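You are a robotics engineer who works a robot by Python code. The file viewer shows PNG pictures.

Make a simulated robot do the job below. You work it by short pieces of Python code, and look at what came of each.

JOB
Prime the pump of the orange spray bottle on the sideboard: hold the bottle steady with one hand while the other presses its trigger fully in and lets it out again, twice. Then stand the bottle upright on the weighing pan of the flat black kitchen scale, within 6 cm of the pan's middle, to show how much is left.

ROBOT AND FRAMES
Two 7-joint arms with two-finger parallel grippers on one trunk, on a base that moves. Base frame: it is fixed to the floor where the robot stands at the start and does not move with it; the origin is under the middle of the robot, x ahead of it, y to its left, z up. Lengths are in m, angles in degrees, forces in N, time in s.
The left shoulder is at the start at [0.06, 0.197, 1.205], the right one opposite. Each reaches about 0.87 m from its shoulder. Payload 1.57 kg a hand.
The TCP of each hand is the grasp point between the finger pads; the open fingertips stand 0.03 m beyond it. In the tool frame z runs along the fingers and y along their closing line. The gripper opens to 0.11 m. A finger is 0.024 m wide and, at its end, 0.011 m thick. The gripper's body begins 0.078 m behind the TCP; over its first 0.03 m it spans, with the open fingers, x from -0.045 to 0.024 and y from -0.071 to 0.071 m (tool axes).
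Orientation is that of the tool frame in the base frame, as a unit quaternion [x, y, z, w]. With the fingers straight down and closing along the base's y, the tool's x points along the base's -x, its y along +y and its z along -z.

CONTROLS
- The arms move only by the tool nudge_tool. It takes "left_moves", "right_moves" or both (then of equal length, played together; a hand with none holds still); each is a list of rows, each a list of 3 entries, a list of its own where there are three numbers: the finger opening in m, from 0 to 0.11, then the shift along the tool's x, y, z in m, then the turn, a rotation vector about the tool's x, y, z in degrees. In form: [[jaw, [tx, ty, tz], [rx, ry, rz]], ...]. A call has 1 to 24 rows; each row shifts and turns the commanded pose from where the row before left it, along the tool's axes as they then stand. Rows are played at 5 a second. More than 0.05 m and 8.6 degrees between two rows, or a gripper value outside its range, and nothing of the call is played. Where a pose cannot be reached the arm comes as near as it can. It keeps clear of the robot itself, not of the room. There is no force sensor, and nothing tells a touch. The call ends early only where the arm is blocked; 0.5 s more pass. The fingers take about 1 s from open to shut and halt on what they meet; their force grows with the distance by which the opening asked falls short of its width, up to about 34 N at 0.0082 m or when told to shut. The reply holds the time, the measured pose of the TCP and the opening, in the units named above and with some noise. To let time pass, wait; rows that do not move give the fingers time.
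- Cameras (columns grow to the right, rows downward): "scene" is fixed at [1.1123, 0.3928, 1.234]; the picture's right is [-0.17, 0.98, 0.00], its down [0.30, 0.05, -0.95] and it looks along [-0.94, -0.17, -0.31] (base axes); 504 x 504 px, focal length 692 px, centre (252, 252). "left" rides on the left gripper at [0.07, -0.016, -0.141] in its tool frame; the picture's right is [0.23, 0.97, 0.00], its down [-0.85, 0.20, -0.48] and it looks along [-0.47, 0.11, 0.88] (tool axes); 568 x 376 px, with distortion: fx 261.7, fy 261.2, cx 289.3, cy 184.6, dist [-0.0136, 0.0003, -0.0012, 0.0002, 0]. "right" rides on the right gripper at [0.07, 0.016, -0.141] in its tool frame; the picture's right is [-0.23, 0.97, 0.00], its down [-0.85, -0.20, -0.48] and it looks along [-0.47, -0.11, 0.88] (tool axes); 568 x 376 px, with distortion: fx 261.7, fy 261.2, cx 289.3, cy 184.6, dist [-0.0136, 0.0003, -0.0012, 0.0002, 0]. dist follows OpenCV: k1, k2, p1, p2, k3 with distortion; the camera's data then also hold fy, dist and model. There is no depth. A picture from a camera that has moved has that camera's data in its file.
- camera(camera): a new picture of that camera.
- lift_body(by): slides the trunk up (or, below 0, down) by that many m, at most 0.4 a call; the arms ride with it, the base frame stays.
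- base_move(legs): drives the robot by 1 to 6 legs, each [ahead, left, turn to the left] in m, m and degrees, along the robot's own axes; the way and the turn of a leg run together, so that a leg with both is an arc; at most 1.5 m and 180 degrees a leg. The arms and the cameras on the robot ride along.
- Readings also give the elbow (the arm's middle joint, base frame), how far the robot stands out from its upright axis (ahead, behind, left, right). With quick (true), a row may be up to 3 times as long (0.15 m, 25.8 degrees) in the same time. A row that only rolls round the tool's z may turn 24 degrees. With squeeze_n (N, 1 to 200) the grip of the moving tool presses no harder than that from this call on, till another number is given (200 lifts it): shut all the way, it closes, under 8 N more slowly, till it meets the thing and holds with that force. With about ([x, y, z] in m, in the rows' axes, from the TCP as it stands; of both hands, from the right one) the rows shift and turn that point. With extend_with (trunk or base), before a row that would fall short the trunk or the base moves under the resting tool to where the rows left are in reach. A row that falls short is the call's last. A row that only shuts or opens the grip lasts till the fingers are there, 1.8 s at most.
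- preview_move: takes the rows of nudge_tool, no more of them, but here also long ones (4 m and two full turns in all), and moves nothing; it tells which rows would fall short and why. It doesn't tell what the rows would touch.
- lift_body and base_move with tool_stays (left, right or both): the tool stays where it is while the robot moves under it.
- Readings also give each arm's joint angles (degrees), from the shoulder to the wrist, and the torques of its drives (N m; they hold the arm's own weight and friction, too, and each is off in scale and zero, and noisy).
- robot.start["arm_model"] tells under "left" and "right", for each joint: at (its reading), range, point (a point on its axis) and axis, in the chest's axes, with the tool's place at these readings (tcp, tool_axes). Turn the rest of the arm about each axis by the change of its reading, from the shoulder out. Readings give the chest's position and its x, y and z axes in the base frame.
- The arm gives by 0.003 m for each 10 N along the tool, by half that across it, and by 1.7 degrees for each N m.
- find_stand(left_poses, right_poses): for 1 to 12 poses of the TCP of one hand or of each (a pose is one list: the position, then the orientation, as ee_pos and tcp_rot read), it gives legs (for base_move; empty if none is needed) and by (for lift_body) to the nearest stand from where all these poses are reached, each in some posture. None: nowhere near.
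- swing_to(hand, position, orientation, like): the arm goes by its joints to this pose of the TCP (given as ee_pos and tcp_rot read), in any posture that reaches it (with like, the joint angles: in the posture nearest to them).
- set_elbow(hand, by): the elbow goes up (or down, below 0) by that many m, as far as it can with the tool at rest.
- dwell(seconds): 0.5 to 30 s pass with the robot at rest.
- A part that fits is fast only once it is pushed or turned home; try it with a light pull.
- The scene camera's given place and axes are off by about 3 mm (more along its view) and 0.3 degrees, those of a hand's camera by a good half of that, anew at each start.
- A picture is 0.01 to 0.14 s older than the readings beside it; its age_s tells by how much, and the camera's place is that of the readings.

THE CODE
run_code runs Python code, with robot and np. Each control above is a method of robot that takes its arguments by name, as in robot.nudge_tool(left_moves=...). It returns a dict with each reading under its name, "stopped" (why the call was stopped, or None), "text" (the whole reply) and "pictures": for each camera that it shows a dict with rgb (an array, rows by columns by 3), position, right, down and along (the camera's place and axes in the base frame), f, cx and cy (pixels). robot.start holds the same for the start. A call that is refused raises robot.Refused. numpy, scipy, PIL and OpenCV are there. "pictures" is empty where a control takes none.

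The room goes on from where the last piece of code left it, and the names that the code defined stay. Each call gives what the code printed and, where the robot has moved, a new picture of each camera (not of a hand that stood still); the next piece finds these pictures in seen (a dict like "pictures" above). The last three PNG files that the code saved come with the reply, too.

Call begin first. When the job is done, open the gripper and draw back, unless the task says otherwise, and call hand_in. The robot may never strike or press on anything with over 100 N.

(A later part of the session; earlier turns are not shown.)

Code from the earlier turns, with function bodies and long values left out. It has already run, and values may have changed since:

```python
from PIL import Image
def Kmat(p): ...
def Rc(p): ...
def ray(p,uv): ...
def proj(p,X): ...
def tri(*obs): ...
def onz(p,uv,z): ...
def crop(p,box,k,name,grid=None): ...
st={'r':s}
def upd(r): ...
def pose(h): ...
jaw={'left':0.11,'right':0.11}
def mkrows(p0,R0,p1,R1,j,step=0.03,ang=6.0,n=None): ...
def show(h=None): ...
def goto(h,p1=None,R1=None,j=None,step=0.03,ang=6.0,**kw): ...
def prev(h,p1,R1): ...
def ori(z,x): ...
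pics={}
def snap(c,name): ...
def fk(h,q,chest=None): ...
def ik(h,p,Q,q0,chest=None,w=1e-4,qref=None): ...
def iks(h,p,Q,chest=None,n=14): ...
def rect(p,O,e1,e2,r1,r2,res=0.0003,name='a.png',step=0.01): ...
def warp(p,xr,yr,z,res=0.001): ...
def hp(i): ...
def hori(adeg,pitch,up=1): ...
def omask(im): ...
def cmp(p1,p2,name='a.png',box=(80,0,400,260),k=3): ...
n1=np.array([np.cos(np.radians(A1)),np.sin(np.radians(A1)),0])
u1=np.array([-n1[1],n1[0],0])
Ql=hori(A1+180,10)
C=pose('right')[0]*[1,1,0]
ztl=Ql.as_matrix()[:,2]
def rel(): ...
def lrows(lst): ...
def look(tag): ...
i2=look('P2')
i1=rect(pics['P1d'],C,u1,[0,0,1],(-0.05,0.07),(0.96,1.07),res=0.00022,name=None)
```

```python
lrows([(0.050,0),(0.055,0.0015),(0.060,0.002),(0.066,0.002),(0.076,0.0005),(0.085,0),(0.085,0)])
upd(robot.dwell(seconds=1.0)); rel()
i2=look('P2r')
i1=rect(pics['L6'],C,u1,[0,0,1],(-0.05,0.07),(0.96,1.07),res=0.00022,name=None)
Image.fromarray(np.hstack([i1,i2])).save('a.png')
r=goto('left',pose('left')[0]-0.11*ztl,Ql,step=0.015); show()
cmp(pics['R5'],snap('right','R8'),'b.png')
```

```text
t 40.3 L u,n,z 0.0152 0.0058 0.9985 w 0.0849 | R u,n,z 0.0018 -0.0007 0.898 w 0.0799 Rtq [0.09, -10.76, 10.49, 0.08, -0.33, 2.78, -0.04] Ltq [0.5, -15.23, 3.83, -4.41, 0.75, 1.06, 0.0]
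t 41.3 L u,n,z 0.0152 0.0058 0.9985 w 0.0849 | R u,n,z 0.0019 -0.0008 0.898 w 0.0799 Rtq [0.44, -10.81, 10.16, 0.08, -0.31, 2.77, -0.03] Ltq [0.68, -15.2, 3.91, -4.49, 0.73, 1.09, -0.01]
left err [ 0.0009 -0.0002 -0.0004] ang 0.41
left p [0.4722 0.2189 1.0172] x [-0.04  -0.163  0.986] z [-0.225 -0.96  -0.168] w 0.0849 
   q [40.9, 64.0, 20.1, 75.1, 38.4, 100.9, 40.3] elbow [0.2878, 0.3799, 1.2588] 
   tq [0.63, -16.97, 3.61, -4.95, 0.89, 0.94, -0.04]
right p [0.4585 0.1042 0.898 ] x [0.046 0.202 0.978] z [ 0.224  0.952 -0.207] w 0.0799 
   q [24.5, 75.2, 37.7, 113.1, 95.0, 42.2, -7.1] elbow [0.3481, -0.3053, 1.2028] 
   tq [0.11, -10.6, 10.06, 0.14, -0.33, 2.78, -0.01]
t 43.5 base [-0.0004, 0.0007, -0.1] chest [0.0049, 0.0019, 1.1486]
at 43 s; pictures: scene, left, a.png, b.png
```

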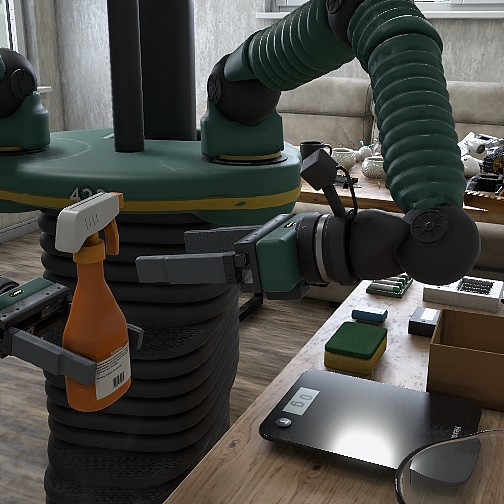

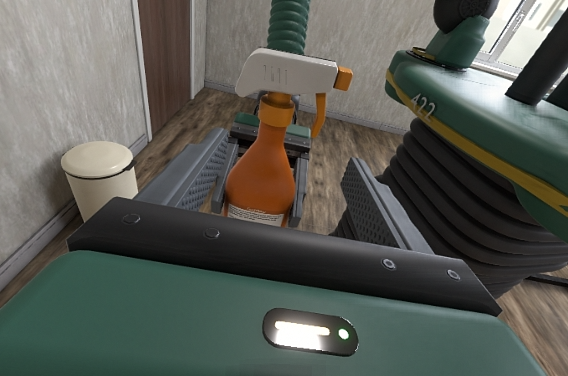

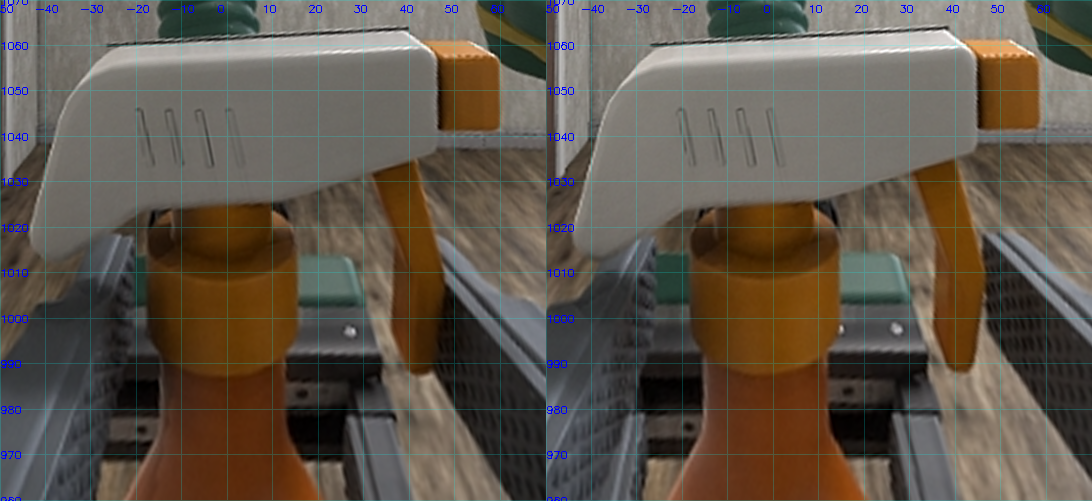

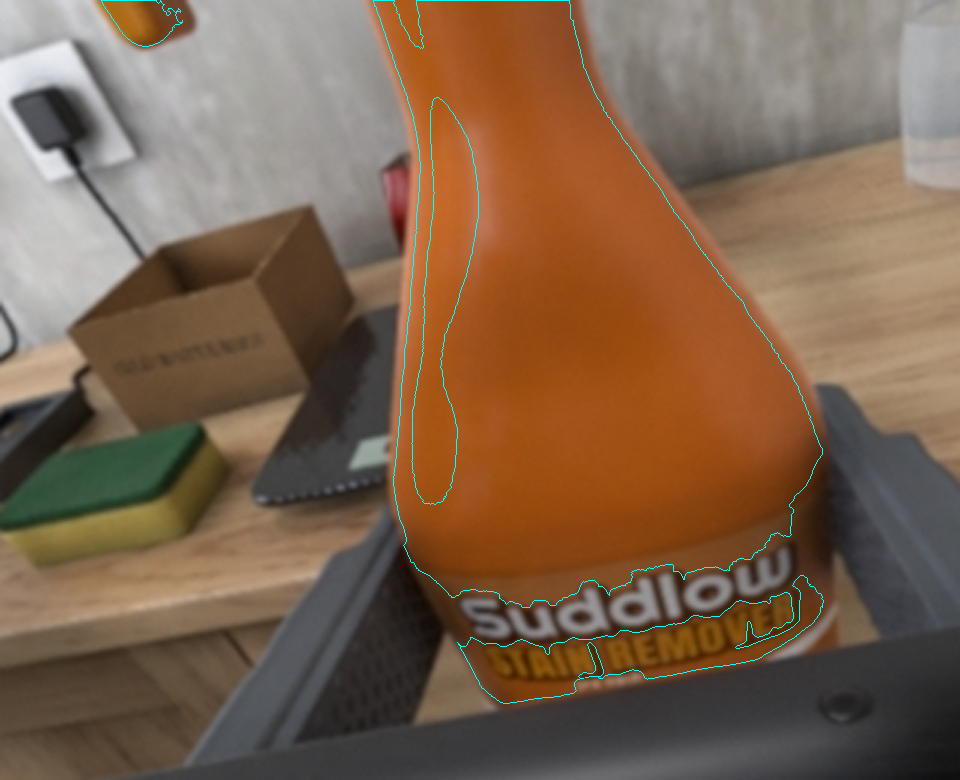

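```python
r=goto('left',pose('left')[0]+[0,0,0.05]+0.015*n1,Ql,step=0.02)
Qd=ori([0,0,-1],[-1,0,0]); pw=np.array([0.37,0.46,1.21])
q1,e=ik('left',pw,Qd,[35,18,-3,85,1,75,-39],qref=[35,18,-3,85,1,75,-39]);print(q1.round(0),e)
q0=np.array(st['r']['left_joint angles'])
path=[fk('left',q0+(q1-q0)*t) for t in np.linspace(0,1,9)]
for p_,Q_,pts in path: print(p_.round(3),pts[3].round(2),pts[5].round(2))
if min(p_[2] for p_,_,_ in path)>1.04 and min(p_[1] for p_,_,_ in path)>0.21:
    r=upd(robot.swing_to(hand='left',position=[float(x) for x in pw],orientation=[float(x) for x in Qd.as_quat()],like=[float(x) for x in q1])); show()
```

```text
left err [-0.0009 -0.001   0.0009] ang 0.4
[ 37.  11.  -4.  85.   1.  84. -41.] 2.849884344451947e-06
[0.474 0.232 1.07 ] [0.28 0.38 1.28] [0.53 0.46 1.11]
[0.467 0.251 1.07 ] [0.27 0.37 1.31] [0.52 0.47 1.16]
[0.459 0.276 1.075] [0.26 0.35 1.34] [0.51 0.48 1.2 ]
[0.45  0.304 1.085] [0.24 0.34 1.36] [0.5  0.48 1.25]
[0.44  0.335 1.1  ] [0.23 0.32 1.38] [0.48 0.48 1.29]
[0.427 0.367 1.12 ] [0.21 0.31 1.4 ] [0.46 0.48 1.33]
[0.412 0.4   1.146] [0.18 0.29 1.42] [0.43 0.47 1.38]
[0.393 0.431 1.176] [0.16 0.27 1.44] [0.4  0.47 1.42]
[0.37 0.46 1.21] [0.14 0.25 1.45] [0.37 0.46 1.45]
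left p [0.3701 0.46   1.2108] x [-1.    -0.     0.002] z [-0.002  0.002 -1.   ] w 0.0849 
   q [37.5, 10.5, -3.4, 85.0, 0.5, 84.3, -41.0] elbow [0.1314, 0.2544, 1.4486] 
   tq [0.21, -10.6, 0.36, -7.93, -0.08, 0.12, 0.05]
right p [0.4586 0.1042 0.8989] x [0.046 0.202 0.978] z [ 0.222  0.953 -0.207] w 0.0799 
   q [24.5, 75.4, 37.7, 112.9, 94.9, 42.2, -7.0] elbow [0.3481, -0.3053, 1.2028] 
   tq [0.3, -11.03, 10.07, 0.24, -0.26, 2.79, -0.08]
t 46.6 base [-0.0005, 0.0007, -0.1] chest [0.0028, 0.0019, 1.1492]
at 47 s; pictures: scene, left
```

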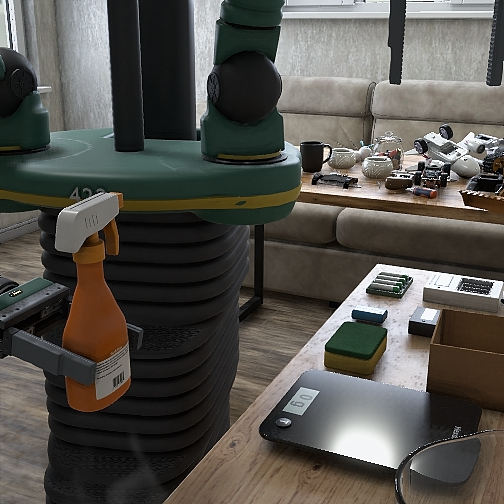

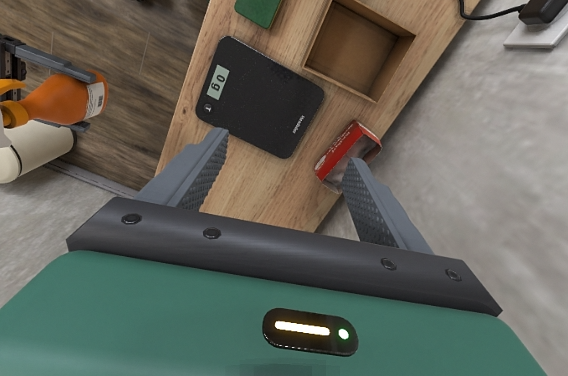

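```python
Qs=hori(76,12); Ps=np.array([0.420,0.416,0.8755])
r=goto('right',pose('right')[0]*[1,1,0]+[0,0,0.915],Qs,step=0.01)
prev('right',Ps+[0,0,0.04],Qs)
r=goto('right',Ps+[0,0,0.035],Qs,step=0.015); show('right')
cmp(pics['R5'],snap('right','R9'),'b.png')
crop(snap('left','L9'),(150,0,400,200),4,'a.png',20)
```

```text
right err [0.0006 0.001  0.0007] ang 0.25
every row is in reach
right err [0.0004 0.0016 0.0011] ang 0.51
right p [0.4204 0.4176 0.9116] x [0.054 0.194 0.98 ] z [ 0.238  0.95  -0.201] w 0.0799 
   q [-20.0, 86.0, 49.6, 80.2, 138.9, 31.7, -27.4] elbow [0.3417, -0.0659, 1.1488] 
   tq [0.63, -14.77, 11.74, -3.69, -0.9, 2.38, 0.0]
t 52.1 base [-0.0004, 0.0007, -0.1] chest [0.0027, 0.0035, 1.1504]
at 52 s; pictures: scene, right, b.png, a.png
```

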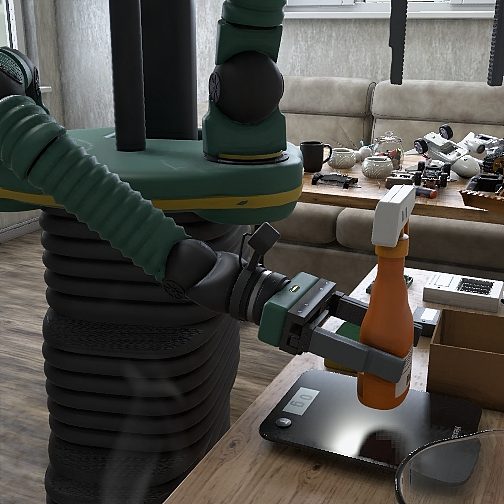

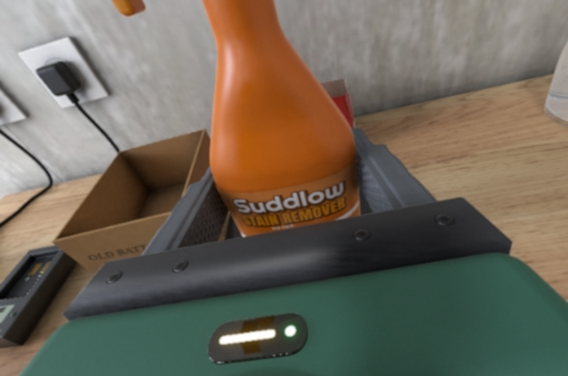

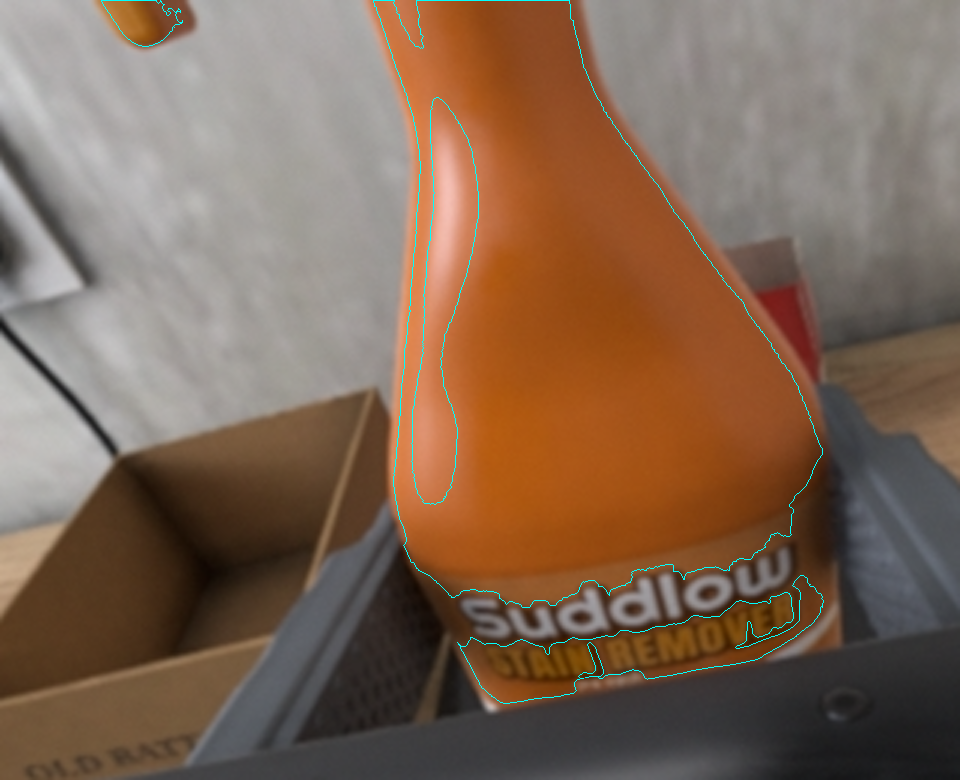

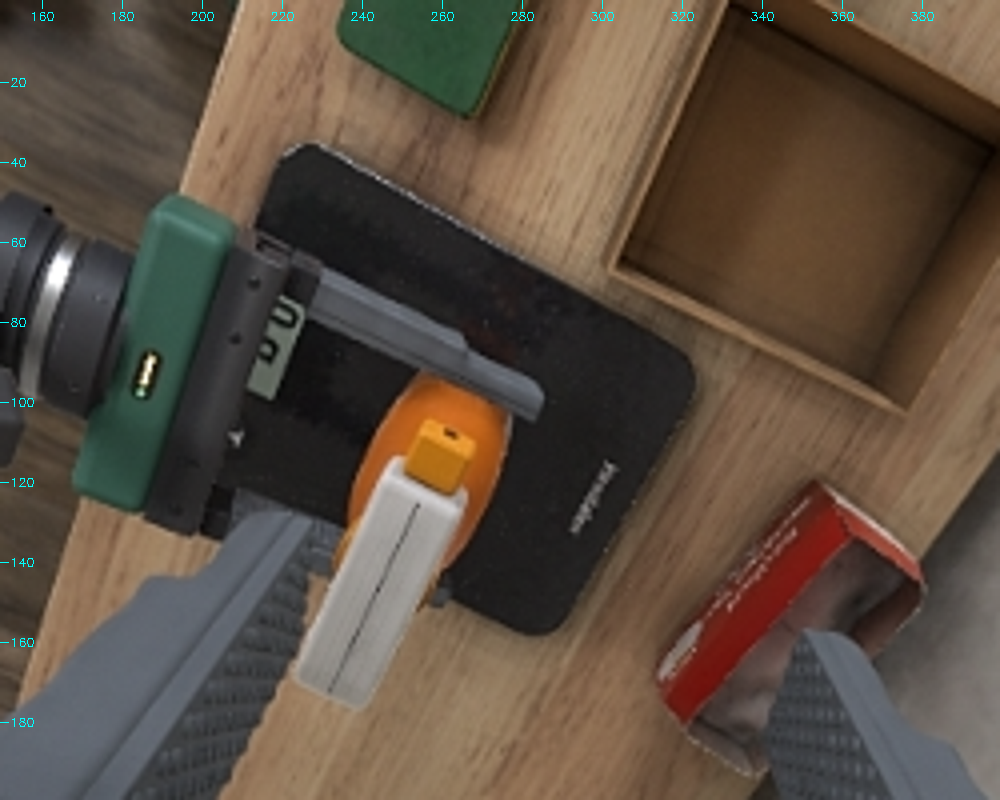

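```python
r=goto('right',Ps+[0,0,0.006],Qs,step=0.008)
t0=np.array(st['r']['right_joint torques']); print(pose('right')[0],t0)
dn=Qs.inv().apply([0,0,-0.0015])
for i in range(6):
    r=upd(robot.nudge_tool(right_moves=[[0.0,[float(x) for x in dn],[0,0,0]],[0.0,[0,0,0],[0,0,0]]]))
    tq=np.array(r['right_joint torques']); print(r['right_ee_pos'],tq)
    if t0[5]-tq[5]>0.55: break
crop(snap('scene','S10'),(240,260,504,500),4,'a.png',20)
crop(snap('left','L10'),(150,0,400,200),4,'b.png',20)
```

```text
right err [ 0.0007 -0.0018  0.0004] ang 0.29
[0.4207 0.4142 0.8819] [  0.46 -15.58  11.26  -2.51  -0.75   2.41  -0.04]
[0.4199, 0.4149, 0.8792] [  0.22 -15.66  11.29  -2.79  -0.75   2.49  -0.05]
[0.4197, 0.4151, 0.8793] [  0.2  -14.9   11.41  -3.31  -0.92   2.61   0.03]
[0.4211, 0.4151, 0.8776] [ -0.49 -13.8    9.69  -1.95  -0.57   2.05   0.05]
[0.4208, 0.4151, 0.8775] [  0.6  -11.69   6.9   -2.08  -0.15   0.76   0.07]
at 56 s; pictures: scene, right, a.png, b.png
```

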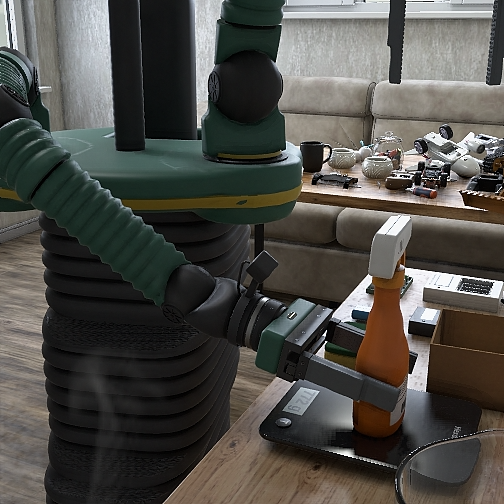

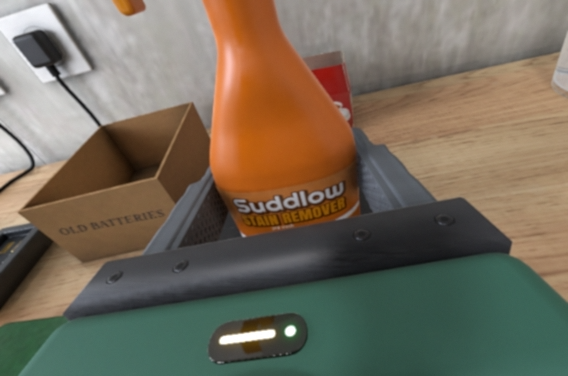

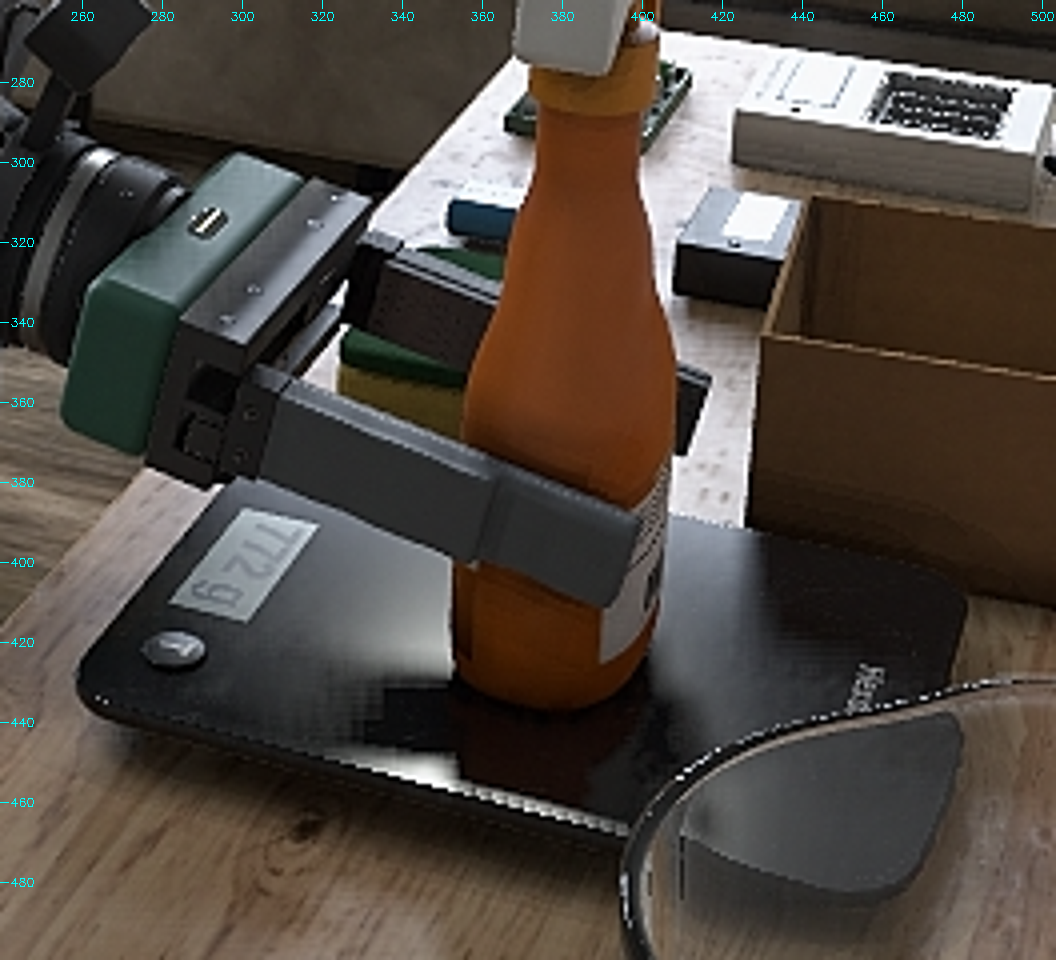

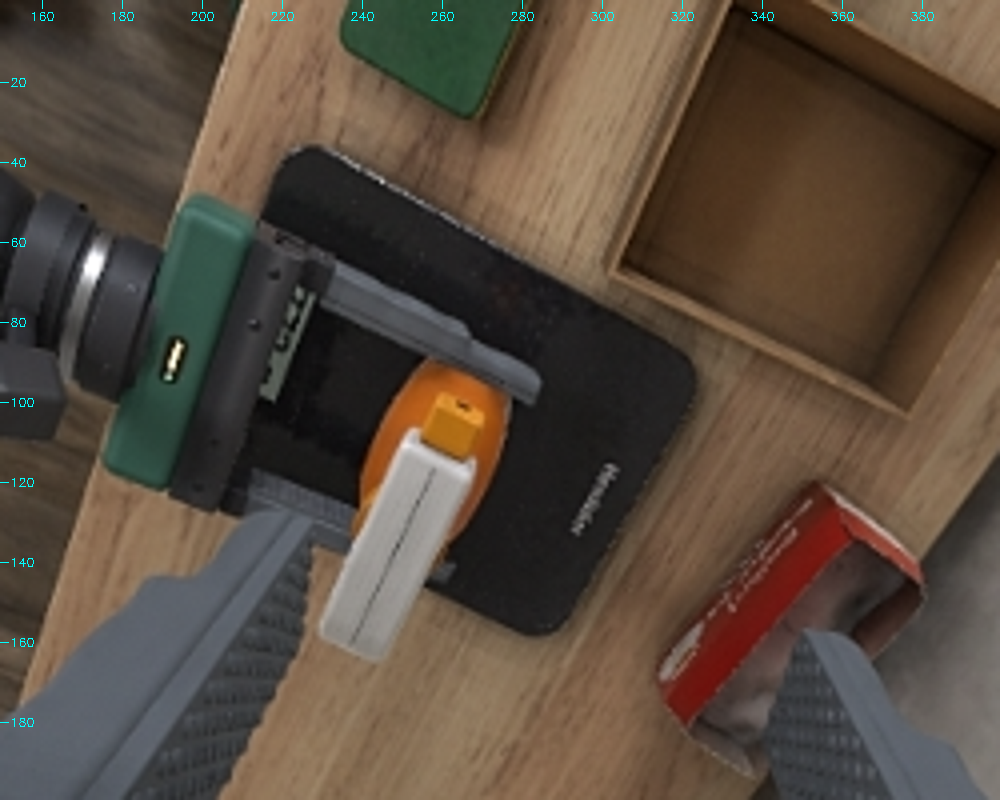

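```python
z3=[0,0,0]
r=upd(robot.nudge_tool(right_moves=[[0.078,z3,z3],[0.084,z3,z3],[0.090,z3,z3],[0.098,z3,z3],[0.108,z3,z3],[0.108,z3,z3]])); jaw['right']=0.108
upd(robot.dwell(seconds=1.0)); show('right')
crop(snap('scene','S11'),(240,200,504,500),3,'a.png',20)
```

```text
right p [0.4195 0.4144 0.8759] x [0.046 0.209 0.977] z [ 0.239  0.947 -0.214] w 0.1077 
   q [-21.2, 90.5, 48.4, 76.1, 135.1, 32.0, -26.0] elbow [0.3388, -0.0605, 1.1207] 
   tq [0.26, -12.94, 8.34, -1.92, -0.42, 1.33, -0.06]
t 58.6 base [-0.0004, 0.0007, -0.1] chest [0.003, 0.0032, 1.1496]
at 59 s; pictures: scene, right, a.png
```

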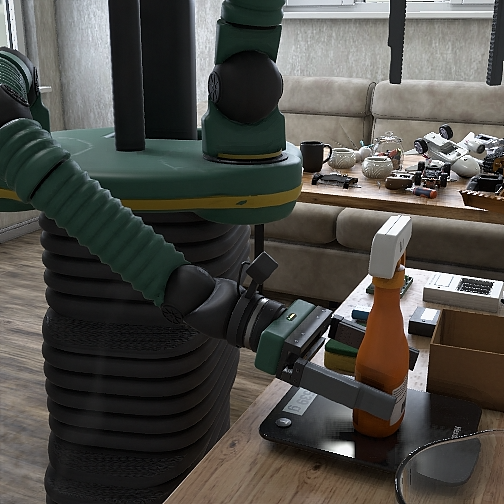

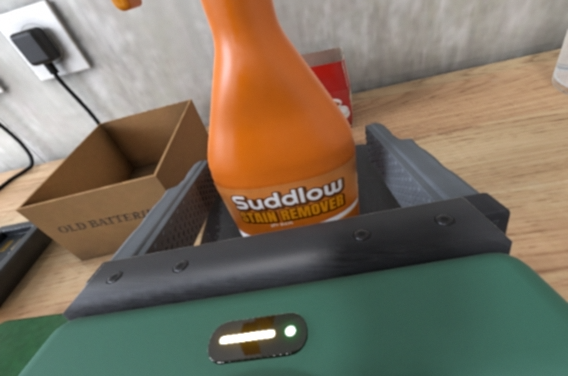

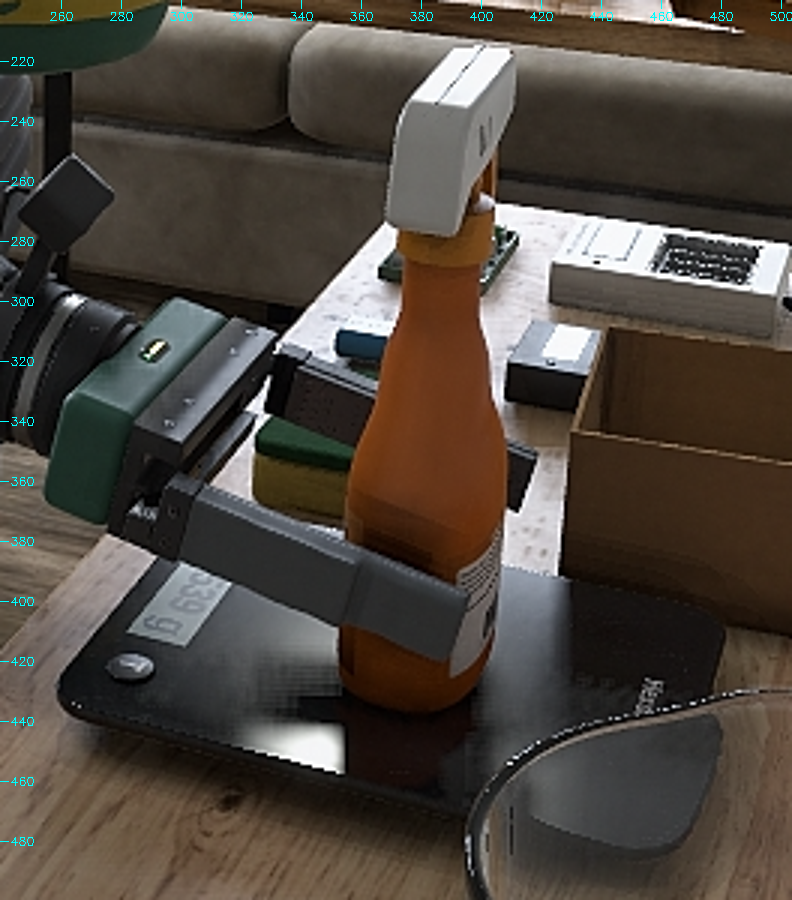

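```python
zs_=Qs.as_matrix()[:,2]
r=goto('right',pose('right')[0]-0.10*zs_,Qs,step=0.012)
r=goto('right',pose('right')[0]-0.10*zs_+[0,0,0.04],Qs,step=0.02)
upd(robot.dwell(seconds=3.0)); show()
Sf=snap('scene','Sf');Lf=snap('left','Lf');Rf=snap('right','Rf')
crop(Sf,(240,200,504,500),3,'a.png',20)
crop(Lf,(150,0,400,200),4,'b.png',20)
rect(Rf,np.array([0.420,0.415,0]),[0.970,-0.242,0],[0,0,1],(-0.12,0.12),(0.76,1.06),res=0.0004,name='c.png',step=0.02)
```

```text
right err [ 0.0008  0.0005 -0.0004] ang 0.36
right err [ 0.0004 -0.0001 -0.0008] ang 0.29
left p [0.3702 0.4616 1.2104] x [-1.    -0.002  0.004] z [-0.004  0.002 -1.   ] w 0.0849 
   q [35.7, 10.7, -5.4, 85.2, 0.8, 84.1, -41.1] elbow [0.1342, 0.2543, 1.4525] 
   tq [0.74, -10.71, 0.07, -8.03, -0.01, 0.04, 0.01]
right p [0.3733 0.2251 0.9561] x [0.054 0.201 0.978] z [ 0.235  0.95  -0.208] w 0.1077 
   q [7.7, 69.5, 46.1, 125.1, 135.3, 46.5, -33.4] elbow [0.3603, -0.2118, 1.2362] 
   tq [0.1, -9.59, 7.72, -0.27, -0.75, 1.22, -0.01]
t 65.7 base [-0.0004, 0.0007, -0.1] chest [0.0015, 0.0016, 1.1517]
at 66 s; pictures: scene, right, a.png, b.png, c.png
```

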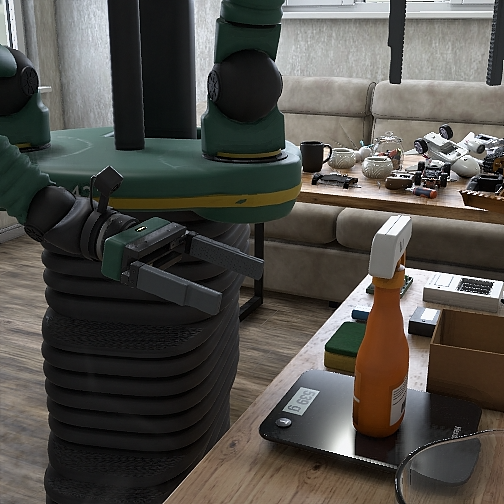

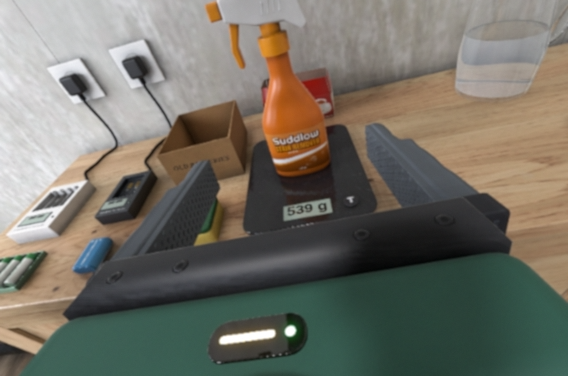

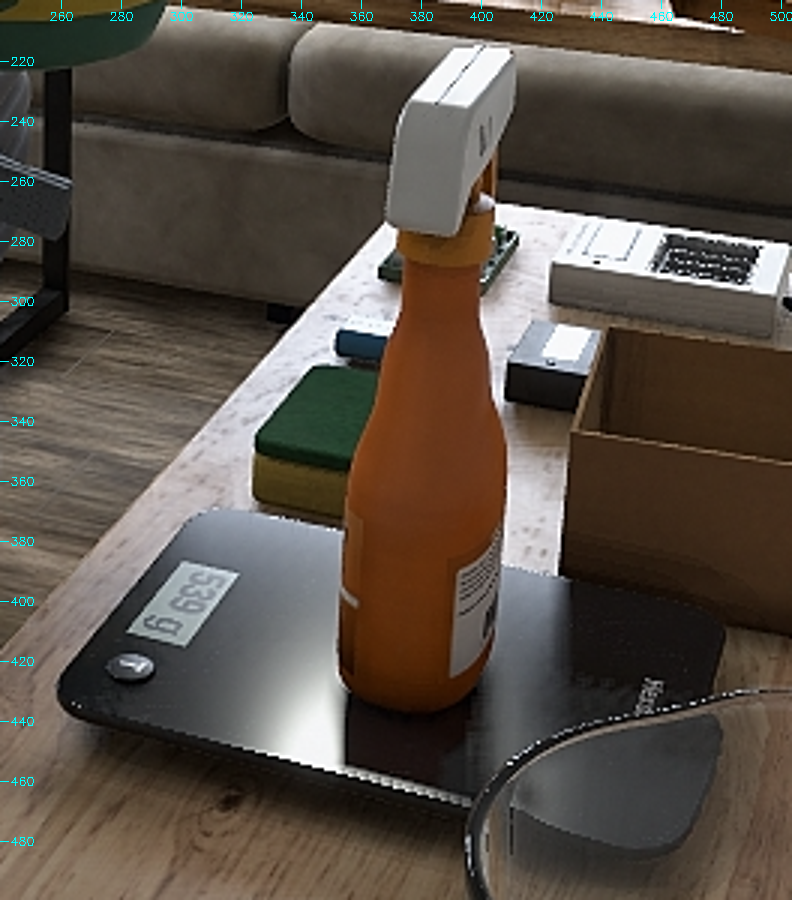

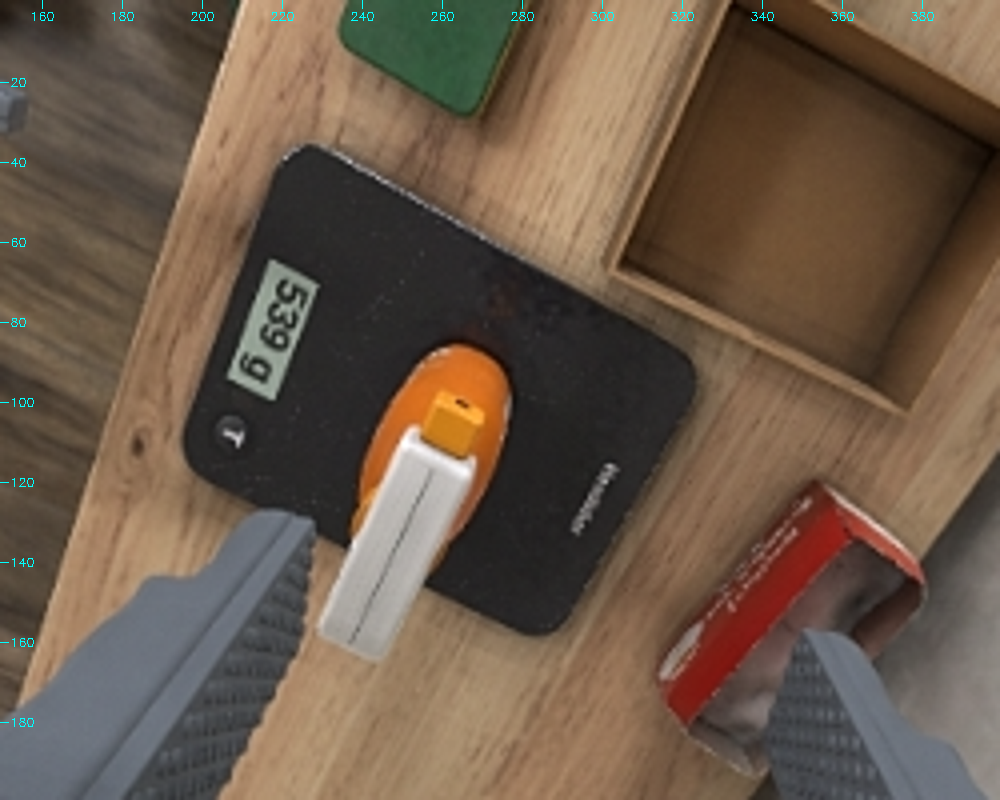

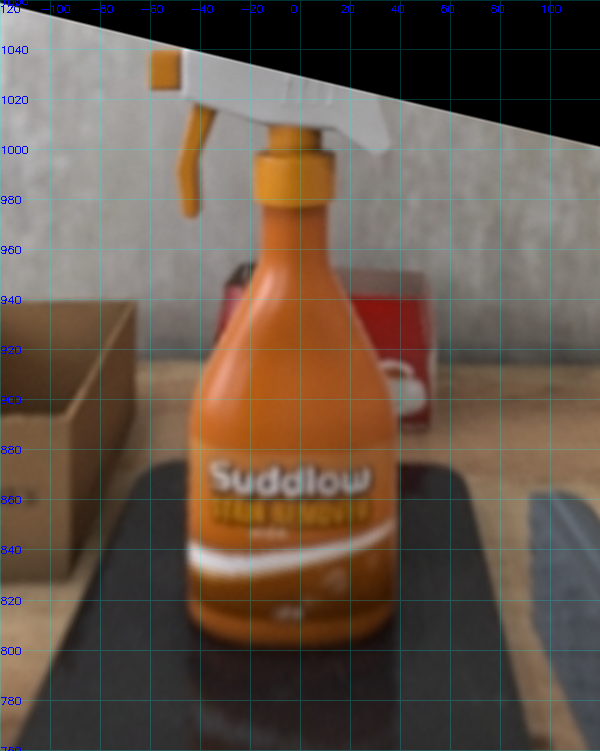

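Request:
hand_in()

```text
Handed in.
```

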